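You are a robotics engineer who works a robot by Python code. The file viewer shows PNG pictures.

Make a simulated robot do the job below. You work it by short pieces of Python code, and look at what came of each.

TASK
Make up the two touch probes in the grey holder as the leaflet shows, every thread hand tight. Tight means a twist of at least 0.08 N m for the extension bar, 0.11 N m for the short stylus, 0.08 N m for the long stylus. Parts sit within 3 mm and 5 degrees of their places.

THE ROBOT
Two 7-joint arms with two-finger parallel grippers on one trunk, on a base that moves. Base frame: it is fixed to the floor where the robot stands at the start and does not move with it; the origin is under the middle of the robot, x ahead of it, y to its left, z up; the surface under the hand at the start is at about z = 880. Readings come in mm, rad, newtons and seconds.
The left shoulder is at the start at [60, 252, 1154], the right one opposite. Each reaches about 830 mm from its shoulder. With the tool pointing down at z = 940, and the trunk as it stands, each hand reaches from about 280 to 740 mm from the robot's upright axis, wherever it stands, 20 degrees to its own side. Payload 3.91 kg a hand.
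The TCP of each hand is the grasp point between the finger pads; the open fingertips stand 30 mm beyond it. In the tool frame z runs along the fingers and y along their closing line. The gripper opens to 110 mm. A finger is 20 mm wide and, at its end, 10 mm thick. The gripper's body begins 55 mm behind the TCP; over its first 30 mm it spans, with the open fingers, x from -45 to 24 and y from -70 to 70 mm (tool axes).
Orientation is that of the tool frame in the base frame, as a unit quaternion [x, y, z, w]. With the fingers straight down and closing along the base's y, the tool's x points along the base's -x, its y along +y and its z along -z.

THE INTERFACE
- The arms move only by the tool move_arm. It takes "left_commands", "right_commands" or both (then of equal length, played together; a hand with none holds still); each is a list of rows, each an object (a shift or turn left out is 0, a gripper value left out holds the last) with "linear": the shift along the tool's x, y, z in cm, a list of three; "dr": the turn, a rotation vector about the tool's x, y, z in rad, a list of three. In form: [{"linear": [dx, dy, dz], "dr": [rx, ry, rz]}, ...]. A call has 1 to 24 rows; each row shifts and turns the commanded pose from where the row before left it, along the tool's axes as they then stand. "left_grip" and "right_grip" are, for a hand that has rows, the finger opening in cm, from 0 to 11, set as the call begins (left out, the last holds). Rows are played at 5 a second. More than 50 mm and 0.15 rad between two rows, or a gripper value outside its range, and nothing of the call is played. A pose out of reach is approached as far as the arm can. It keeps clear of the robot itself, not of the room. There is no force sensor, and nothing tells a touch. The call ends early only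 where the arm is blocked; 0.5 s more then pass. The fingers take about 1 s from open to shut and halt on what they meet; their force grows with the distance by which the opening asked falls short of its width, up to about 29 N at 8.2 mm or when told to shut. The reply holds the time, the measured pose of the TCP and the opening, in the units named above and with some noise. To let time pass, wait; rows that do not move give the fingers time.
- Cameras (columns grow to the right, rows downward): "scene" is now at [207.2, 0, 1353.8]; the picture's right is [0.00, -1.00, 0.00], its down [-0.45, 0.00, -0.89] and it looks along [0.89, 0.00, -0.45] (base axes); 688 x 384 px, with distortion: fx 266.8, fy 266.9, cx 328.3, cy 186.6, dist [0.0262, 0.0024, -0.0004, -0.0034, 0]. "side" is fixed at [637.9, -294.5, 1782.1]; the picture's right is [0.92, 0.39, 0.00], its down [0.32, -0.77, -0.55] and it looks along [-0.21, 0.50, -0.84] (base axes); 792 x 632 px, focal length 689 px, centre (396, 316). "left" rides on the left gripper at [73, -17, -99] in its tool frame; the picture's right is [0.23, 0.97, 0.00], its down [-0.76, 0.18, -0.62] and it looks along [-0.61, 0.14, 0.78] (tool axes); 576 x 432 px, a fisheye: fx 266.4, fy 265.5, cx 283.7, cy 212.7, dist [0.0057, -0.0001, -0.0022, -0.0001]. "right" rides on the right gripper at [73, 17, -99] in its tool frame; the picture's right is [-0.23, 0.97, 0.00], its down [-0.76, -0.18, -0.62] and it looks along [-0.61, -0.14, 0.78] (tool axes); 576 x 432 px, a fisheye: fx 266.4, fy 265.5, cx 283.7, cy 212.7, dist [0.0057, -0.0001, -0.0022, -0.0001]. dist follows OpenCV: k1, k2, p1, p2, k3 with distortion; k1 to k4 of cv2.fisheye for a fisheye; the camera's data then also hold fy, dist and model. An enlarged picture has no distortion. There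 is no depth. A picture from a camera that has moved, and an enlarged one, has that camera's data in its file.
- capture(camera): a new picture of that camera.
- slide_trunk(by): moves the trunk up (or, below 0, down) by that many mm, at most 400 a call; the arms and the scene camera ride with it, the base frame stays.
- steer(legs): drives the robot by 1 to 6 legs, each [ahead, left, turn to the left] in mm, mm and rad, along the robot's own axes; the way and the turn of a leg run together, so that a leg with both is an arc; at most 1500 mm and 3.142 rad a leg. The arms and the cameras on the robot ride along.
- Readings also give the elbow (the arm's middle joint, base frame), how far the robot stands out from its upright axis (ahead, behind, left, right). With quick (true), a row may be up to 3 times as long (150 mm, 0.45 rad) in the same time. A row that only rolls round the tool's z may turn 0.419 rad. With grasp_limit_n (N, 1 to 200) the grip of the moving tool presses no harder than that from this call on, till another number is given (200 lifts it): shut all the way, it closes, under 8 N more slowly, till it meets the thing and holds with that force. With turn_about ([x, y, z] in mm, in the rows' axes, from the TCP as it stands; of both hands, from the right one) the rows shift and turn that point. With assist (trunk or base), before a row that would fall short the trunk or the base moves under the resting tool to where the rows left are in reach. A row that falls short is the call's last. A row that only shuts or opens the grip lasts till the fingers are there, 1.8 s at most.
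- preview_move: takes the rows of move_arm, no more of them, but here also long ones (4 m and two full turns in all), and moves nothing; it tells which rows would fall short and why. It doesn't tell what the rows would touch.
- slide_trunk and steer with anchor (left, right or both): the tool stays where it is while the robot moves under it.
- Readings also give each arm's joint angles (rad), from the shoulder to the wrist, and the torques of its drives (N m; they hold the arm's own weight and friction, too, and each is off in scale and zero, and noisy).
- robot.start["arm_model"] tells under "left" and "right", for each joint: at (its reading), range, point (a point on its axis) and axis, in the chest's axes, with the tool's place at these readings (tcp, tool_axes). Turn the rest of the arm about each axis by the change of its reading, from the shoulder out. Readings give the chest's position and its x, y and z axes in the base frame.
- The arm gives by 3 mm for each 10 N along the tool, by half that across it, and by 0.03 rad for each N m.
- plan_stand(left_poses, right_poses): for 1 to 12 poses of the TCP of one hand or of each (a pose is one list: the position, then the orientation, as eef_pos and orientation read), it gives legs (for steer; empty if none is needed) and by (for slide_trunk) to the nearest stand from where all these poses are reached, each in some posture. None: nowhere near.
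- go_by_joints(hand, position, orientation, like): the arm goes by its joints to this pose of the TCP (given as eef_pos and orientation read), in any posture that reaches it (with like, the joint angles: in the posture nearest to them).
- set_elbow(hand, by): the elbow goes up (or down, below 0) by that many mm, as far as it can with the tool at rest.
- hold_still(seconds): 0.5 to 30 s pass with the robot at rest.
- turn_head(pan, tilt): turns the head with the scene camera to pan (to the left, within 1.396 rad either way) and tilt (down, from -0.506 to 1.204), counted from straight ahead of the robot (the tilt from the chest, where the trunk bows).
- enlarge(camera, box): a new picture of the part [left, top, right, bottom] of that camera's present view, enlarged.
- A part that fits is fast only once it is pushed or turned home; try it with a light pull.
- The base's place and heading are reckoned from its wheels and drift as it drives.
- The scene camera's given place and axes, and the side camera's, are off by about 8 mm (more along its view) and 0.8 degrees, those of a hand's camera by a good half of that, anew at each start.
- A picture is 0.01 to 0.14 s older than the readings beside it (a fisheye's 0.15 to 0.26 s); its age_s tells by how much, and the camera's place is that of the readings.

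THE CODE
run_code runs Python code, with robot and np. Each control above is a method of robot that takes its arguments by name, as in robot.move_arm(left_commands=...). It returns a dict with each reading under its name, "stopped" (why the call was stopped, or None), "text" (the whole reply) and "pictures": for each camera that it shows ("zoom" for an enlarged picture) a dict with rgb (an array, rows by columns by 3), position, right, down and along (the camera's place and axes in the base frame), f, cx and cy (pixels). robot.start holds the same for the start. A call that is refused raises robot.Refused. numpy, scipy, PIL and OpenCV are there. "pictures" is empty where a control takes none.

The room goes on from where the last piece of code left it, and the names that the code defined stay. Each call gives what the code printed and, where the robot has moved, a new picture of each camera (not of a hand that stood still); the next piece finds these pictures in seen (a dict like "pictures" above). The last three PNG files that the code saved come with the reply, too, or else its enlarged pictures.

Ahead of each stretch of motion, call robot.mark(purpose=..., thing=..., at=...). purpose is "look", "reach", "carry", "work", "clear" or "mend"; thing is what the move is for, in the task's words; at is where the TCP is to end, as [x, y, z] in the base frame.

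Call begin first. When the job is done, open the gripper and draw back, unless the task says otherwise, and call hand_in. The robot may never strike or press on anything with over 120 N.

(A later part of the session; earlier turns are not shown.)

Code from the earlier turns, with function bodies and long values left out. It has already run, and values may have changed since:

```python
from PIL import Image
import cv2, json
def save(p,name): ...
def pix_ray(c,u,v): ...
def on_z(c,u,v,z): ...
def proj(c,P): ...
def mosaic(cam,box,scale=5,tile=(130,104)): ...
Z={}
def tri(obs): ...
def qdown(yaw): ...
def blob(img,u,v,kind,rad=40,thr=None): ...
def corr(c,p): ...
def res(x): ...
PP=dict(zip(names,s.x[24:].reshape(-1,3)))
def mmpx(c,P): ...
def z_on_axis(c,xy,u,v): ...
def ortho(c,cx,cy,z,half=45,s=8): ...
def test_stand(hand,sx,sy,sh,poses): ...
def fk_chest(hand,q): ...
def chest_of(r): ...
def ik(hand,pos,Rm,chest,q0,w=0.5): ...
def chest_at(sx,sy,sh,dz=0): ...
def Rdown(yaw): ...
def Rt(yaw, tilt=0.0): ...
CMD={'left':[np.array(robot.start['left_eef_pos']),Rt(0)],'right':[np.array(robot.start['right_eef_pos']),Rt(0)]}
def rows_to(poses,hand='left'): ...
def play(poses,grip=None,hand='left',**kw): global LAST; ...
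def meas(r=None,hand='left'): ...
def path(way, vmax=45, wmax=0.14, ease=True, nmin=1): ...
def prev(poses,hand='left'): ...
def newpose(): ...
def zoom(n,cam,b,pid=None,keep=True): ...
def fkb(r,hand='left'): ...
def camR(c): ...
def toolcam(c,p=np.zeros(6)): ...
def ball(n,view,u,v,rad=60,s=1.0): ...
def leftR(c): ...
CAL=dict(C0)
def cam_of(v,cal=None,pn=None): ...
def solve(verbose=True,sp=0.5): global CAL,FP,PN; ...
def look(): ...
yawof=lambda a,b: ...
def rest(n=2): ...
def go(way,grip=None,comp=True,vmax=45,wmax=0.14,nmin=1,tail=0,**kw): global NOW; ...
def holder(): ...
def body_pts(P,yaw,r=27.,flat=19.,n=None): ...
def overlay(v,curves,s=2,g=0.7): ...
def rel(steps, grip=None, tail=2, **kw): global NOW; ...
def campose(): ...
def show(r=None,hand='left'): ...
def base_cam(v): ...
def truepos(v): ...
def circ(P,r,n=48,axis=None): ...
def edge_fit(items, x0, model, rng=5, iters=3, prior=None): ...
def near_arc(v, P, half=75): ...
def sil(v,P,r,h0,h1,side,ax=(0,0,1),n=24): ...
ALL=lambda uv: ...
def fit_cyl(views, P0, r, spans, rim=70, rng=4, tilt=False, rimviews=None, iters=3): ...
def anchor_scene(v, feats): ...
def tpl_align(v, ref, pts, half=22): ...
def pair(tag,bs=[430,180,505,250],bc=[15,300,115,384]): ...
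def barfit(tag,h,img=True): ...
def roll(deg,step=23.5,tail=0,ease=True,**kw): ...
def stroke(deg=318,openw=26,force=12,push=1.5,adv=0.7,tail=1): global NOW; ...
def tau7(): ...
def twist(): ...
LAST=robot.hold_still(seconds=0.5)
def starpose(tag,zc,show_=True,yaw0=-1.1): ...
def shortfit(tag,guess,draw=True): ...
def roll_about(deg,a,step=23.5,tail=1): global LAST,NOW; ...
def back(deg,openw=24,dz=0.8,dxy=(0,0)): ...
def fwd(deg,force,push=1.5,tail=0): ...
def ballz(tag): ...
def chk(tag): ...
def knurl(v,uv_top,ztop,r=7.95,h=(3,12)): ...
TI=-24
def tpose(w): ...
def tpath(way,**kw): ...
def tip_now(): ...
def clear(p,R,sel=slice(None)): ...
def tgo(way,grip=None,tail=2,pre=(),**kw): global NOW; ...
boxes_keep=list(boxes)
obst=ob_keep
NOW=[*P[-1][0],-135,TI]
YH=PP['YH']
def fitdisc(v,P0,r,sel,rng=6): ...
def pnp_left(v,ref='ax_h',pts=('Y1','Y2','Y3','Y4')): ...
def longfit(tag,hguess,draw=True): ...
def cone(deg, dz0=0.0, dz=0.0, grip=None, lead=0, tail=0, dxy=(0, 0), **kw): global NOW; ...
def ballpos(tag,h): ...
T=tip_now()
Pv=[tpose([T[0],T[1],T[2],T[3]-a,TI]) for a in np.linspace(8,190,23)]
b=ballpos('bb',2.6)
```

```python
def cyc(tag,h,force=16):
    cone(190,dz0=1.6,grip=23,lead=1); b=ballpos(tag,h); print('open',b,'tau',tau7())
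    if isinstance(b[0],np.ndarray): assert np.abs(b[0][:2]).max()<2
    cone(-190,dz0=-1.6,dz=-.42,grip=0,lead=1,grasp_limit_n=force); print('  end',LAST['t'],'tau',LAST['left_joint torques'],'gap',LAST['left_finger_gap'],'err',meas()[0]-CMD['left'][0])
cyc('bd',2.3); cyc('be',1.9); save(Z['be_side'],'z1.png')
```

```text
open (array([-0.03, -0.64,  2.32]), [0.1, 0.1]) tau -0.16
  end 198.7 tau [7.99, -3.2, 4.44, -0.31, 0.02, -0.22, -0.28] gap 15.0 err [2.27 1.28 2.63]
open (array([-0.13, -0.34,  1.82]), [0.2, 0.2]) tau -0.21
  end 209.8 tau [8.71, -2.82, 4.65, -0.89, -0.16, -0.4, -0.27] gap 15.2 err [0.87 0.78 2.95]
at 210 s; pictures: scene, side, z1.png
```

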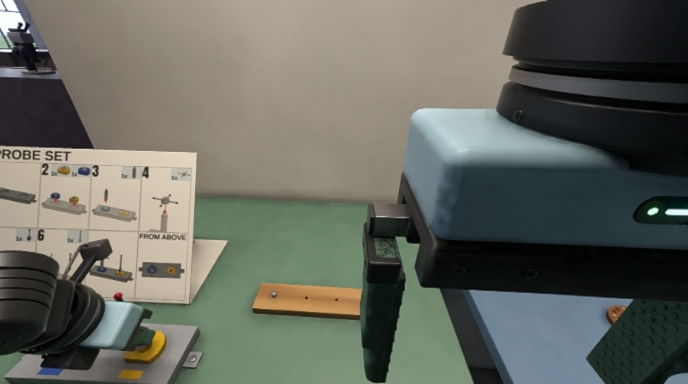

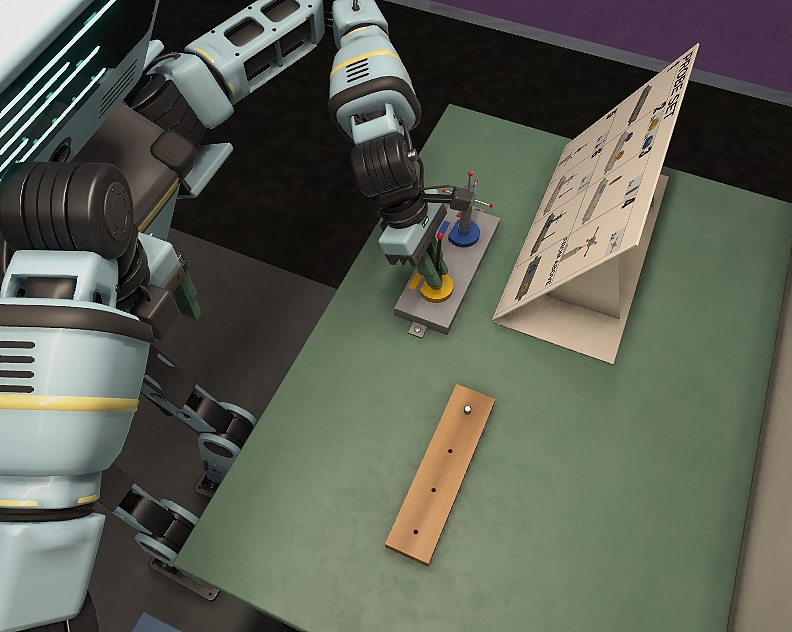

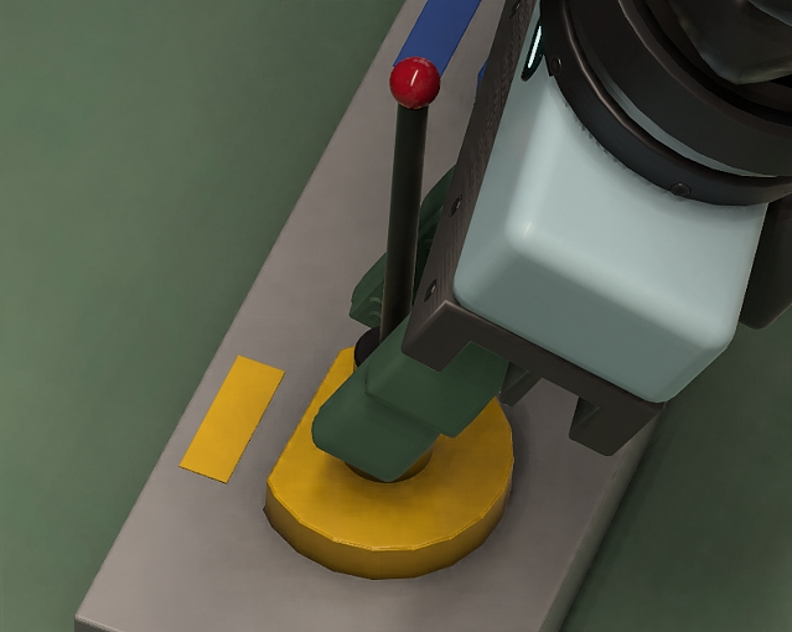

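```python
cyc('bf',1.45); cyc('bg',1.0)
if tau7()>-0.33: cyc('bh',0.6)
look(); zoom('bh_h','left',[200,100,400,300]); zoom('bh_s2','side',[415,255,460,305])
```

```text
open (array([-0.03, -0.46,  1.44]), [0.1, 0.1]) tau -0.14
  end 221.1 tau [7.63, -2.31, 4.27, -0.87, 0.07, -0.56, -0.22] gap 14.9 err [0.57 0.18 3.07]
open (array([-0.14, -0.35,  1.03]), [0.2, 0.2]) tau -0.24
  end 232.4 tau [7.75, -2.31, 3.94, -1.19, 0.1, -0.96, -0.25] gap 14.9 err [-0.43  0.18  3.99]
open (array([-0.18, -0.33,  0.71]), [0.2, 0.2]) tau -0.29
  end 243.5 tau [7.94, -2.33, 4.34, -1.6, -0.16, -0.97, -0.29] gap 14.9 err [0.67 1.68 2.21]
at 243 s; pictures: scene, side, bh_h.png, bh_s2.png
```

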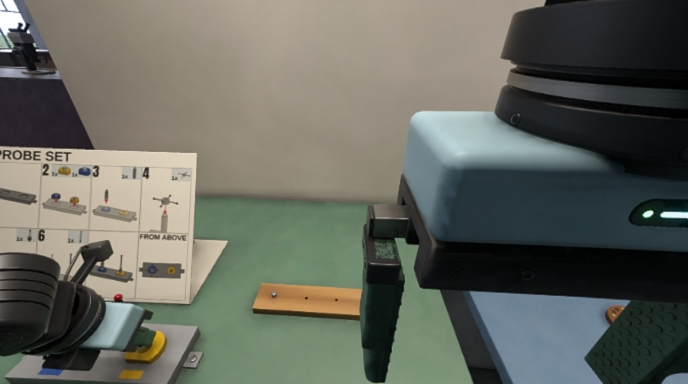

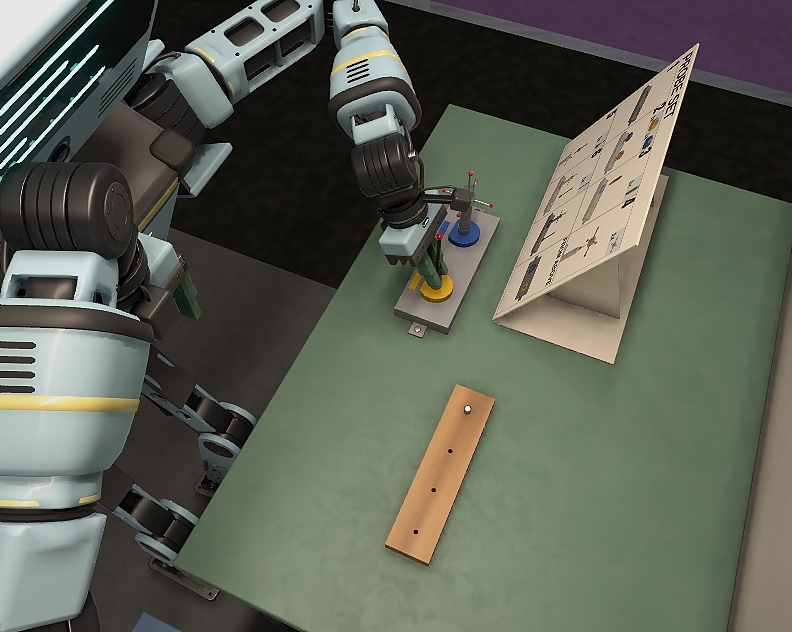

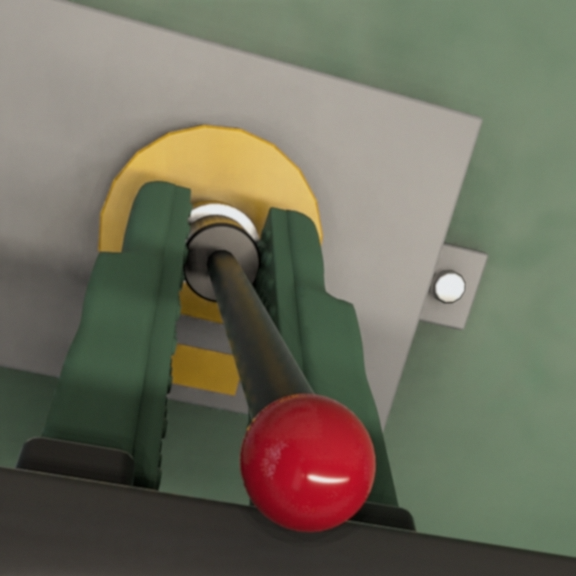

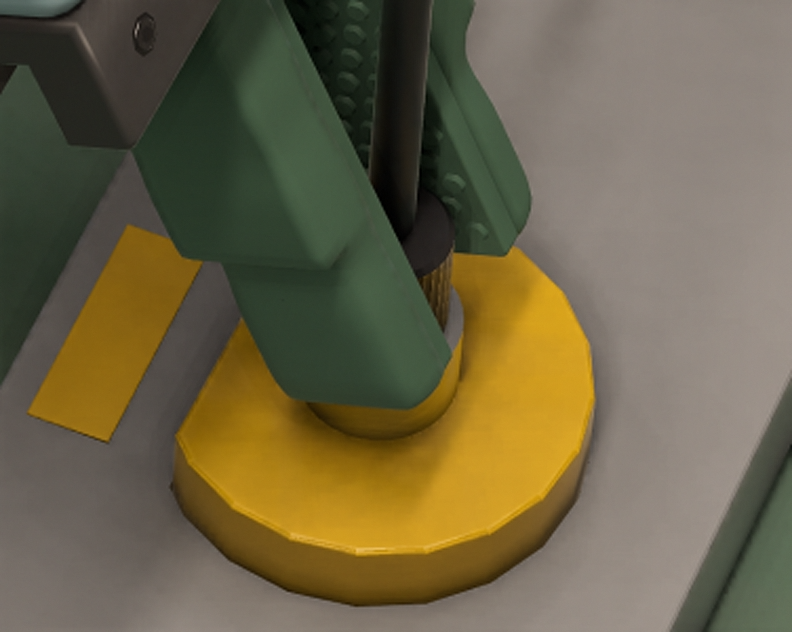

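```python
cone(190,dz0=1.8,grip=23,lead=1); print('open',ballpos('bi',.3),'tau',tau7(),twist())
cone(-90,dz0=-1.5,dz=-.2,grip=0,lead=1,grasp_limit_n=17); ims=[]
def snap(tag):
    look(); zoom(tag,'left',[250,150,305,205],keep=False); ims.append(Z[tag]['rgb']); print(NOW[3],'tau',LAST['left_joint torques'][4:],'lag %.1f'%twist(),'gap',LAST['left_finger_gap'])
snap('bj0'); hist=[tau7()]
while NOW[3]>-165 and not(len(hist)>1 and np.mean(hist[-2:])<-0.325):
    cone(-20,dz=-.05); snap('bj%d'%len(hist)); hist.append(tau7())
Image.fromarray(cv2.resize((255*(np.vstack([i[170:300,150:400] for i in ims])/255.)**.6).astype(np.uint8),None,fx=2.5,fy=1.5,interpolation=cv2.INTER_CUBIC)).save('o.png')
```

```text
open (array([-0.25, -0.26,  0.1 ]), [0.2, 0.2]) tau -0.19 3.721339270125656
-83 tau [-0.09, -0.62, -0.27] lag 5.9 gap 14.7
-103 tau [0.42, -0.5, -0.24] lag 6.2 gap 14.8
-123 tau [0.58, -0.31, -0.41] lag 15.4 gap 14.7
-143 tau [0.66, -0.59, -0.4] lag 11.7 gap 14.7
at 255 s; pictures: scene, left, side, o.png
```

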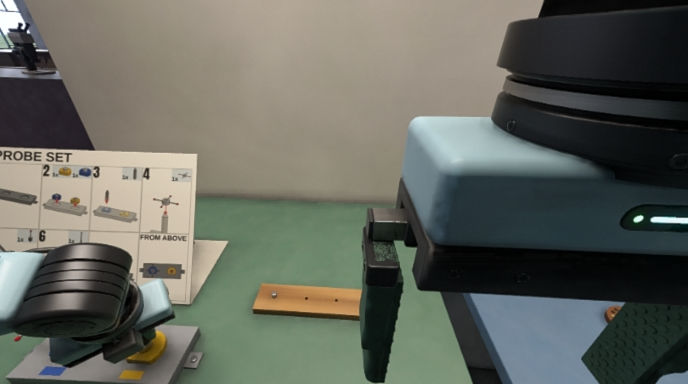

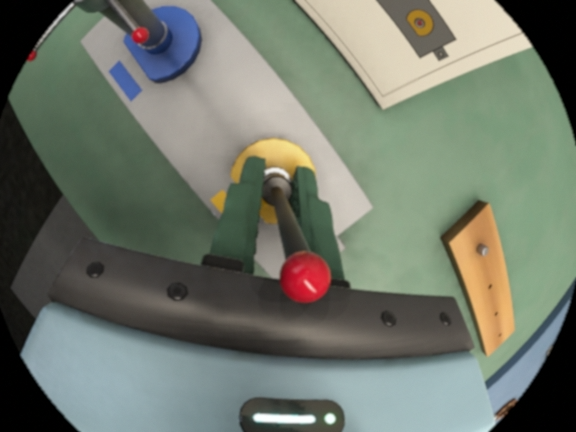

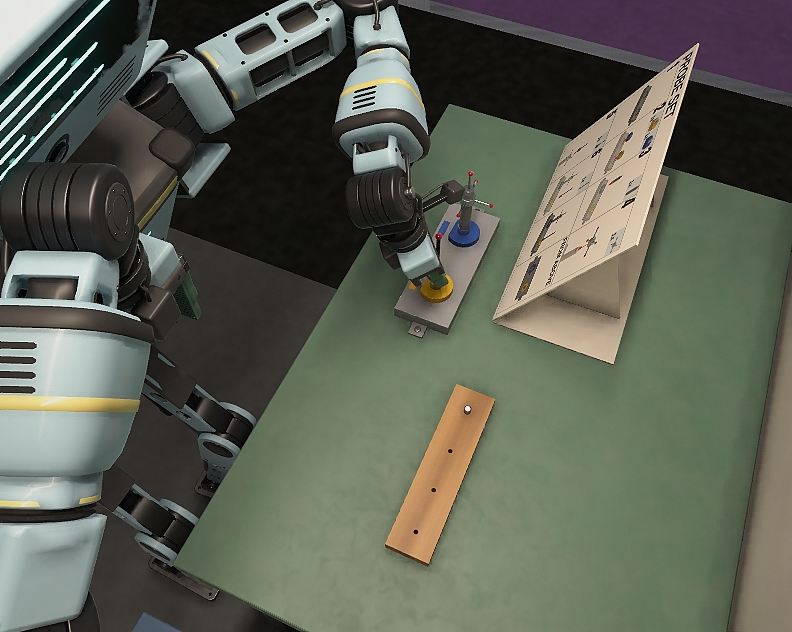

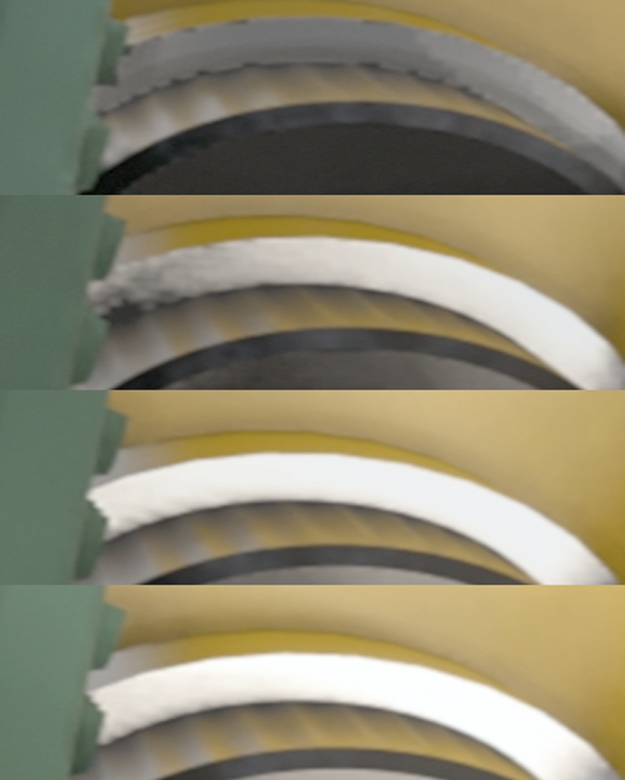

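```python
show(); print(ballpos('bk',0)); zoom('bk_s2','side',[410,240,465,310]); zoom('bk_h','left',[200,100,400,320]); save(Z['bk_scene'],'z1.png')
c=cam_of('bk_h'); u,v,d=blob(Z['bk_h']['rgb'],275,475,'red',rad=95); tc=toolcam(Z['bk_h'],CAL['left']); print('ball in hand',on_z(tc,u,v,-62.3),d)
```

```text
t 255.4 pos [444.2 305.7 956.5] err [2.26 1.   3.36] camerr [1.1  2.79 4.09] rot mrad [-5.15 -8.79 11.75] gap 14.7 
  q [2.347, 1.038, -2.068, 2.276, 1.166, -1.438, -1.206] tau [10.04, -1.54, 3.58, 0.74, 0.66, -0.59, -0.4]
('one view', np.float64(0.23))
ball in hand [ 33.79  -0.08 -62.3 ] [118.48 124.72]
at 255 s; pictures: bk_s2.png, bk_h.png, z1.png
```

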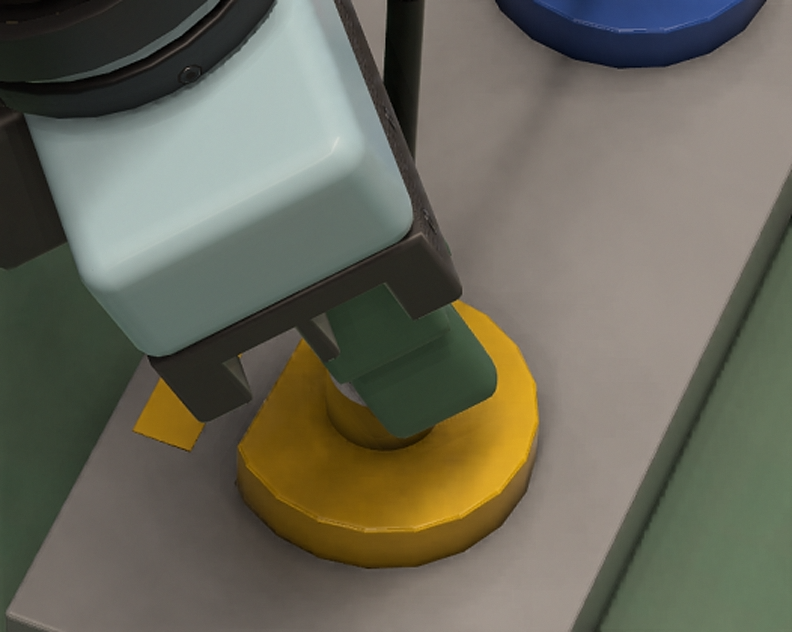

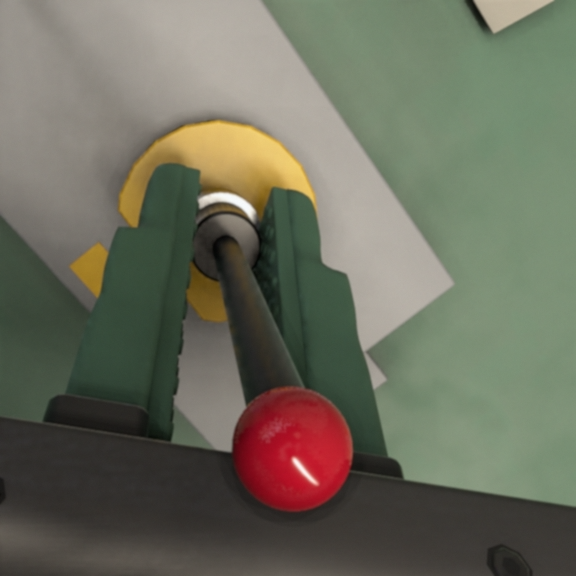

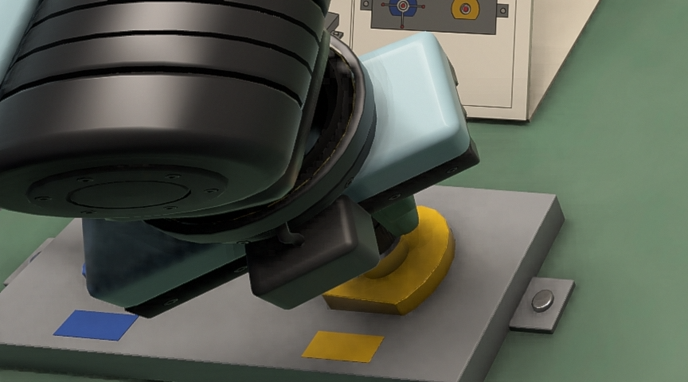

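```python
rel([(0,0,0),(0,0,1.7)],grip=22,tail=1); ims=[]; print('open',tau7())
rel([(0,0,0),(0,0,-.8)],grip=0,tail=1,grasp_limit_n=20); snap('bl0')
for i in range(3):
    cone(-6.5,tail=1); snap('bl%d'%(i+1))
show()
Image.fromarray(cv2.resize((255*(np.vstack([i[170:300,150:400] for i in ims])/255.)**.8).astype(np.uint8),None,fx=3.5,fy=2,interpolation=cv2.INTER_CUBIC)).save('o.png')
```

```text
open -0.25
-143 tau [-0.05, -0.95, -0.26] lag 4.8 gap 14.6
-149.5 tau [0.01, -0.99, -0.22] lag 8.4 gap 14.6
-156.0 tau [0.36, -0.79, -0.36] lag 9.4 gap 14.7
-162.5 tau [0.13, -0.81, -0.4] lag 10.3 gap 14.7
t 259.8 pos [441.5 310.3 958.2] err [0.97 2.88 4.16] camerr [1.03 2.12 3.45] rot mrad [-4.95 -5.01 10.27] gap 14.7 
  q [2.417, 1.143, -2.119, 2.327, 1.138, -1.299, -1.576] tau [8.7, -2.3, 4.77, 0.12, 0.13, -0.81, -0.4]
at 260 s; pictures: scene, left, side, o.png
```

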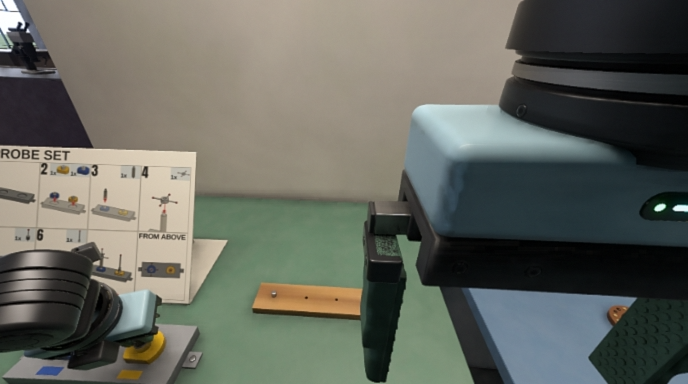

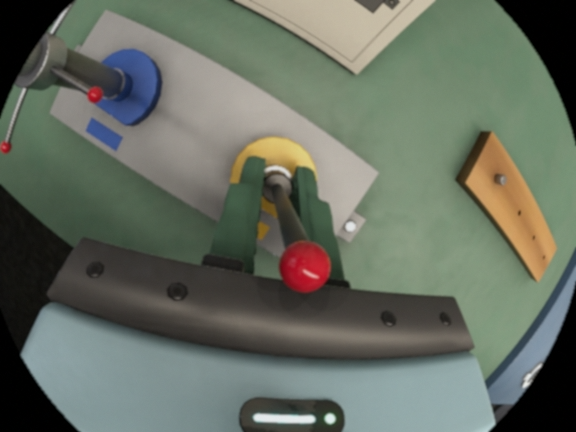

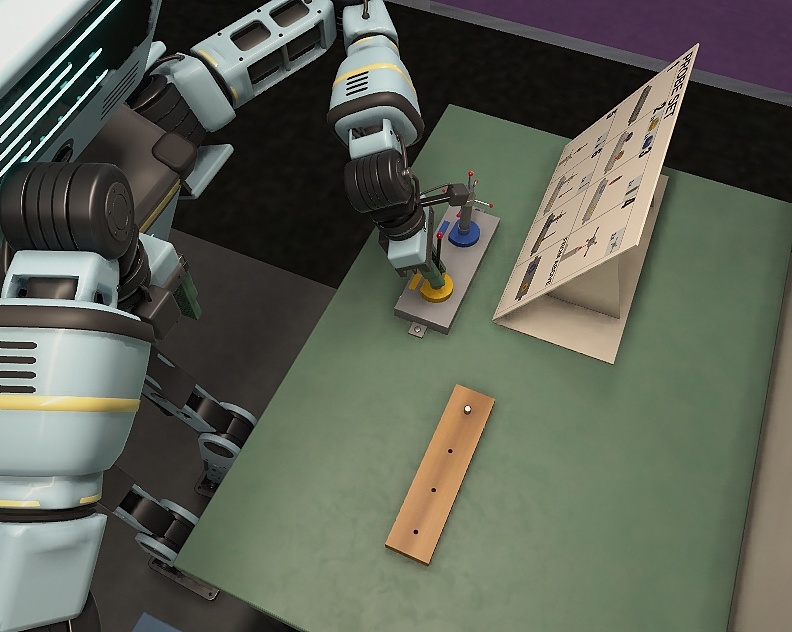

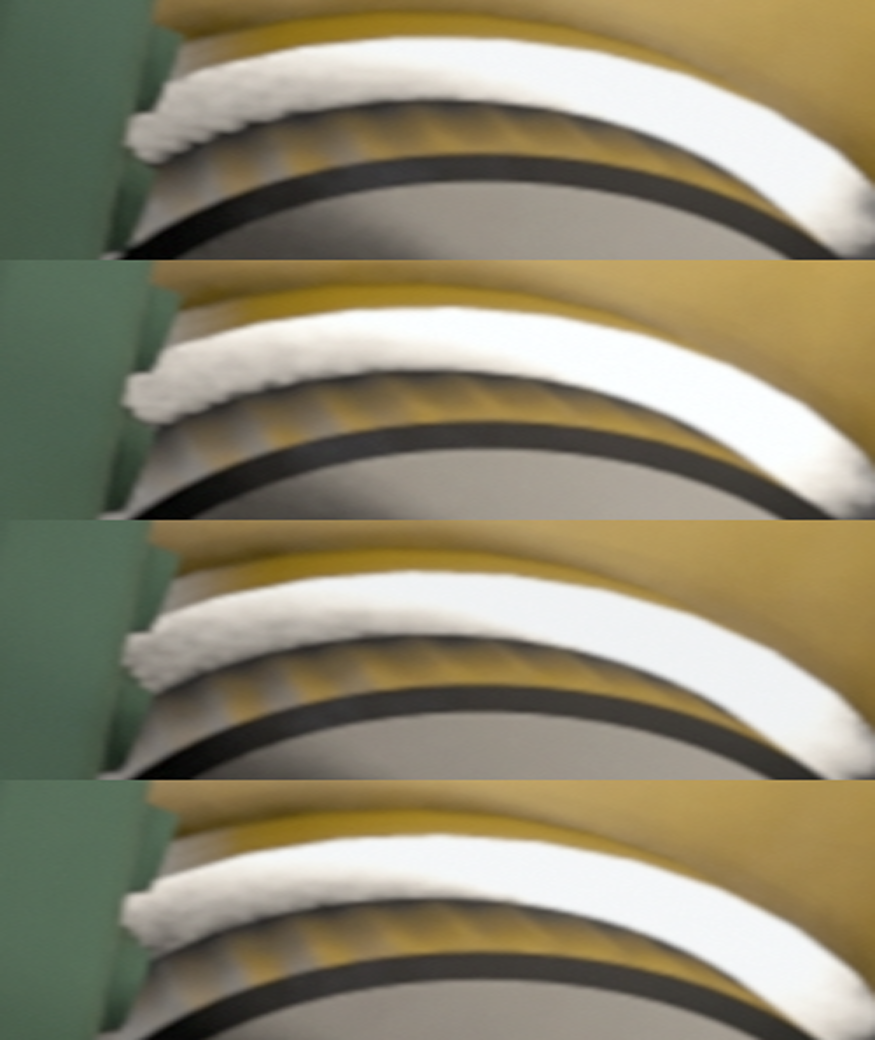

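```python
T=tip_now(); d=np.array([np.cos(np.radians(T[3])),np.sin(np.radians(T[3])),0]); A=np.array(T[:3])+[0,0,2]
way=[[*A,T[3],TI],[*(A+10*d+[0,0,10]),T[3],TI],[*(A+38*d+[0,0,45]),T[3]+2,-20],[390,280,1020,-152,-9],[378,262,1060,-145,0]]
P=tpath(way,vmax=26); t=prev(P); print(len(P),t)
ob_keep=obst.copy(); obst=np.vstack([obst,[[YH[0],YH[1],z,3] for z in range(942,1026,4)],[[YH[0],YH[1],1028,5]]]); boxes=[([-10,17,-55],[10,35,30]),([-10,-35,-55],[10,-17,30])]+boxes_keep[1:]
cl=[round(clear(p,R)) for p,R in P]; print(cl); assert 'every row' in t and min(cl)>=6
robot.mark(purpose='clear',thing='long stylus',at=[float(x) for x in P[-1][0]])
rel([(0,0,0),(0,0,2)],grip=36,tail=0)
play(P+[P[-1]]); NOW=[*P[-1][0],-145,0]; show()
look(); zoom('f_side','side',[400,160,520,320]); zoom('f_s2','side',[435,160,505,255]); zoom('f_scene','scene',[0,260,200,384])
```

```text
8 every row is in reach
[14, 17, 27, 37, 48, 56, 69, 76]
t 262.9 pos [ 379.5  266.4 1093.9] err [-1.33  2.42  3.9 ] camerr [-0.35  3.28  2.02] rot mrad [-0.9  -4.53  3.2 ] gap 36.1 
  q [2.669, 1.054, -1.878, 2.194, 1.977, -1.607, -1.429] tau [10.27, -4.53, 5.67, -2.78, 0.02, 0.15, -0.21]
at 263 s; pictures: scene, left, side, f_side.png, f_s2.png, f_scene.png
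```

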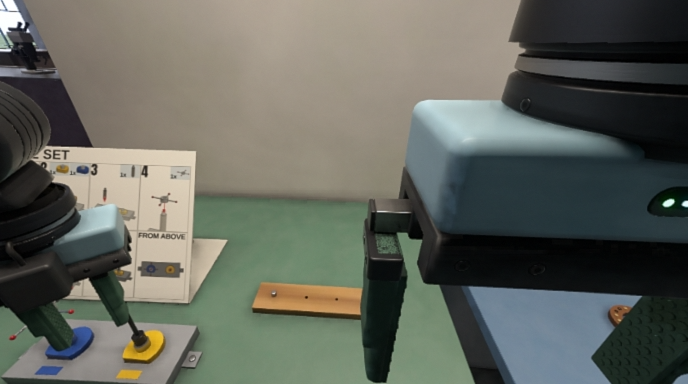

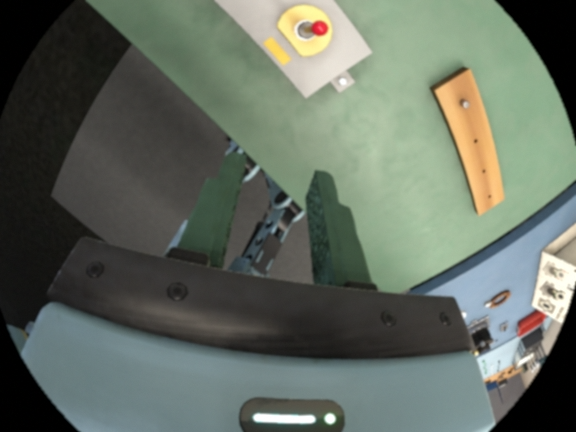

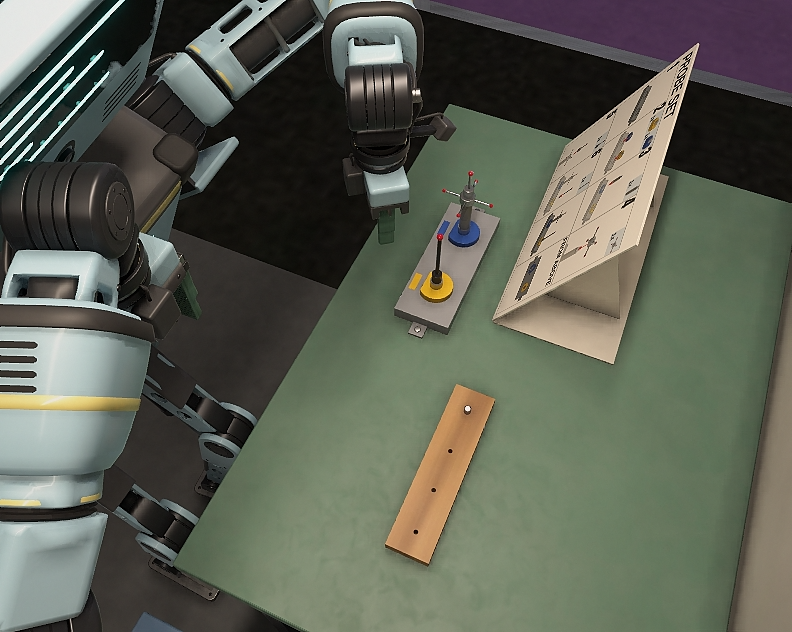

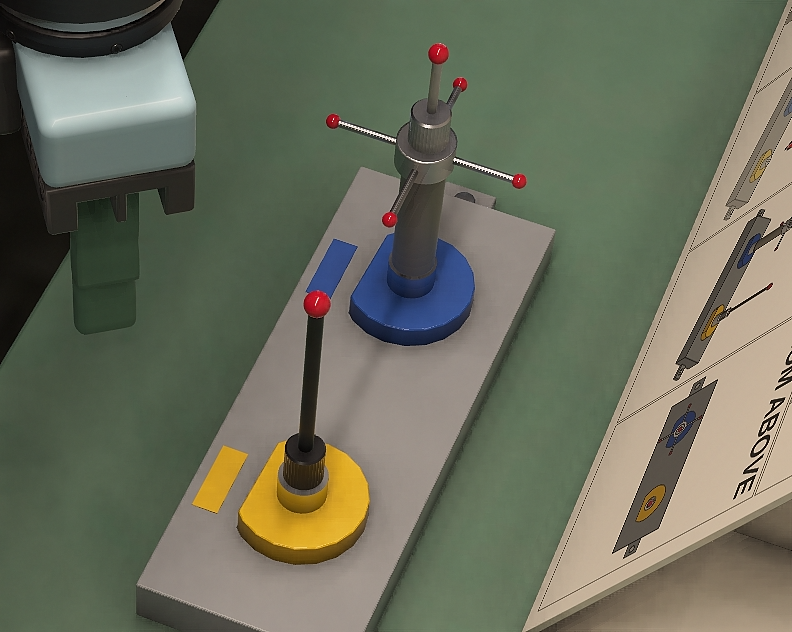

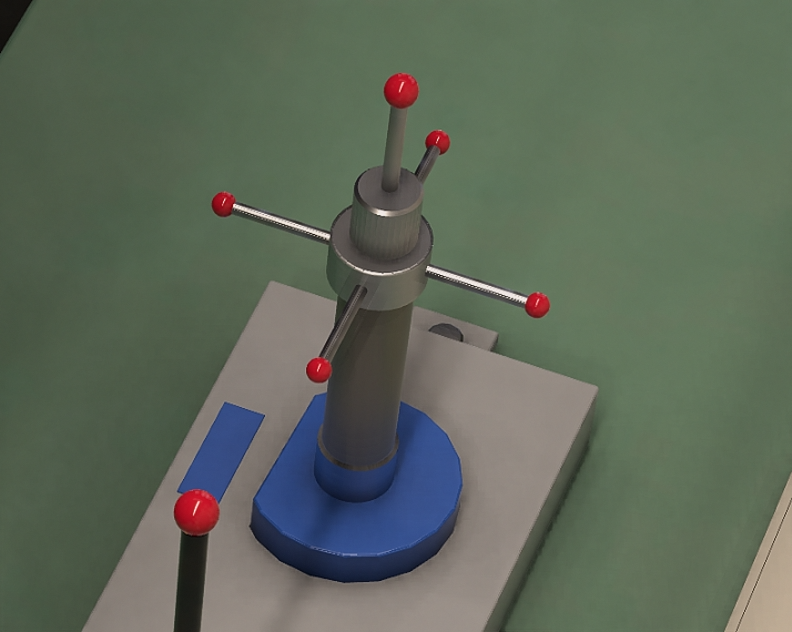

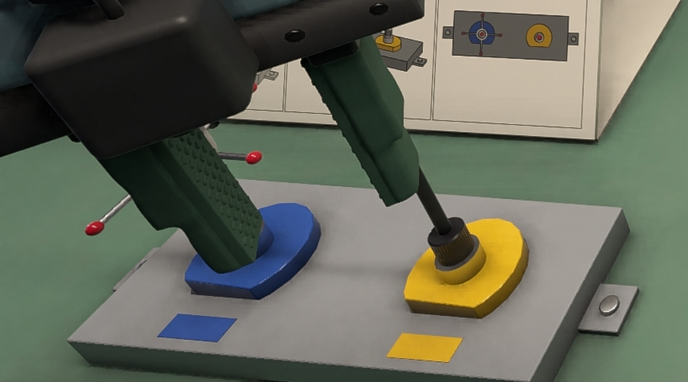

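```python
hc,ey,hy=holder(); PB=hc+60*ey; PY=hc-60*ey; c=cam_of('f_s2')
Bs=[on_z(c,*blob(Z['f_s2']['rgb'],u,v,'red',rad=25)[:2],989.7) for u,v in[(223,203),(537,304),(319,370),(438,141)]]
print('holder yaw',hy,'star yaw',np.degrees(np.arctan2(*(Bs[1]-Bs[0])[1::-1])),yawof(Bs[3],Bs[2]),'star centre - pocket',((Bs[0]+Bs[1])/2-PB)[:2])
zoom('f_y','side',[408,262,464,312],keep=False); zoom('f_b','side',[436,208,492,258],keep=False); zoom('f_hy','left',[265,0,345,70],keep=False); tpl_align('f_scene','ax_scene',['Y1','Y2','Y3','Y4'])
def dense(P):
    P=np.vstack([P,P[:1]]); return np.vstack([a+(b-a)*np.linspace(.15,.85,max(3,int(np.linalg.norm(b-a)/1.5)))[:,None] for a,b in zip(P[:-1],P[1:])])
ims=[]
for v,P0 in(('f_y',PY),('f_b',PB)):
    z=hc[2]+21.8-12.6
    x,e,n=edge_fit([(v,0,ALL)],[P0[0],P0[1],-2.5],lambda x:[dense(body_pts(np.array([x[0],x[1],z]),x[2],26.8,18.9))],rng=5)
    print(v,'offset',x[:2]-P0[:2],'yaw to holder',round(x[2]-hy,1),round(e,2)); ims.append(overlay(v,[(body_pts(np.array([x[0],x[1],z]),x[2],26.8,18.9),(255,0,0))],1)[80:600,150:650])
Image.fromarray(np.hstack(ims)).save('o.png')
c=cam_of('f_side'); u,v,d=blob(Z['f_side']['rgb'],317,304,'red',rad=25); c2=cam_of('f_hy'); u2,v2,d=blob(Z['f_hy']['rgb'],*proj(c2,YH+[0,0,105])[0],'red',rad=90); Bl,err=tri([(c,u,v),(c2,u2,v2)]); print('long ball - pocket',Bl-PY,err)
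print('rack corner',on_z(corr(seen['side'],CAL['side']),385.5,545.5,PP['r1'][2]),PP['r1'])
```

```text
holder yaw -1.5077825508670597 star yaw -1.3546851748998066 -1.3908047814189464 star centre - pocket [-0.33 -0.59]
f_y offset [0.22 0.58] yaw to holder -2.1 0.25
f_b offset [0.02 0.14] yaw to holder -2.6 0.47
long ball - pocket [ -0.13   0.86 125.68] [0.0, 0.0]
rack corner [531.22 -82.73 894.84] [530.11 -81.46 894.84]
at 263 s; pictures: o.png
```

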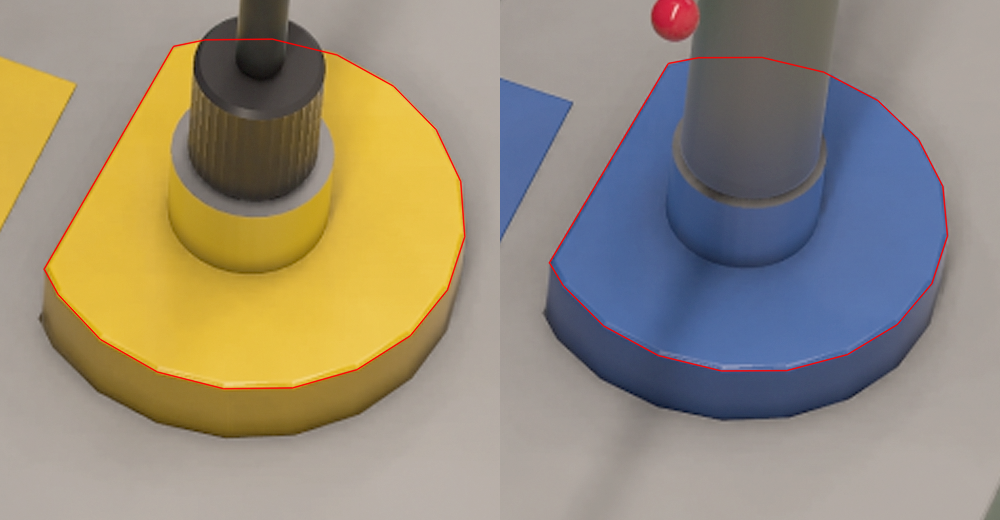

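Request:
hand_in()

```text
Handed in.
```

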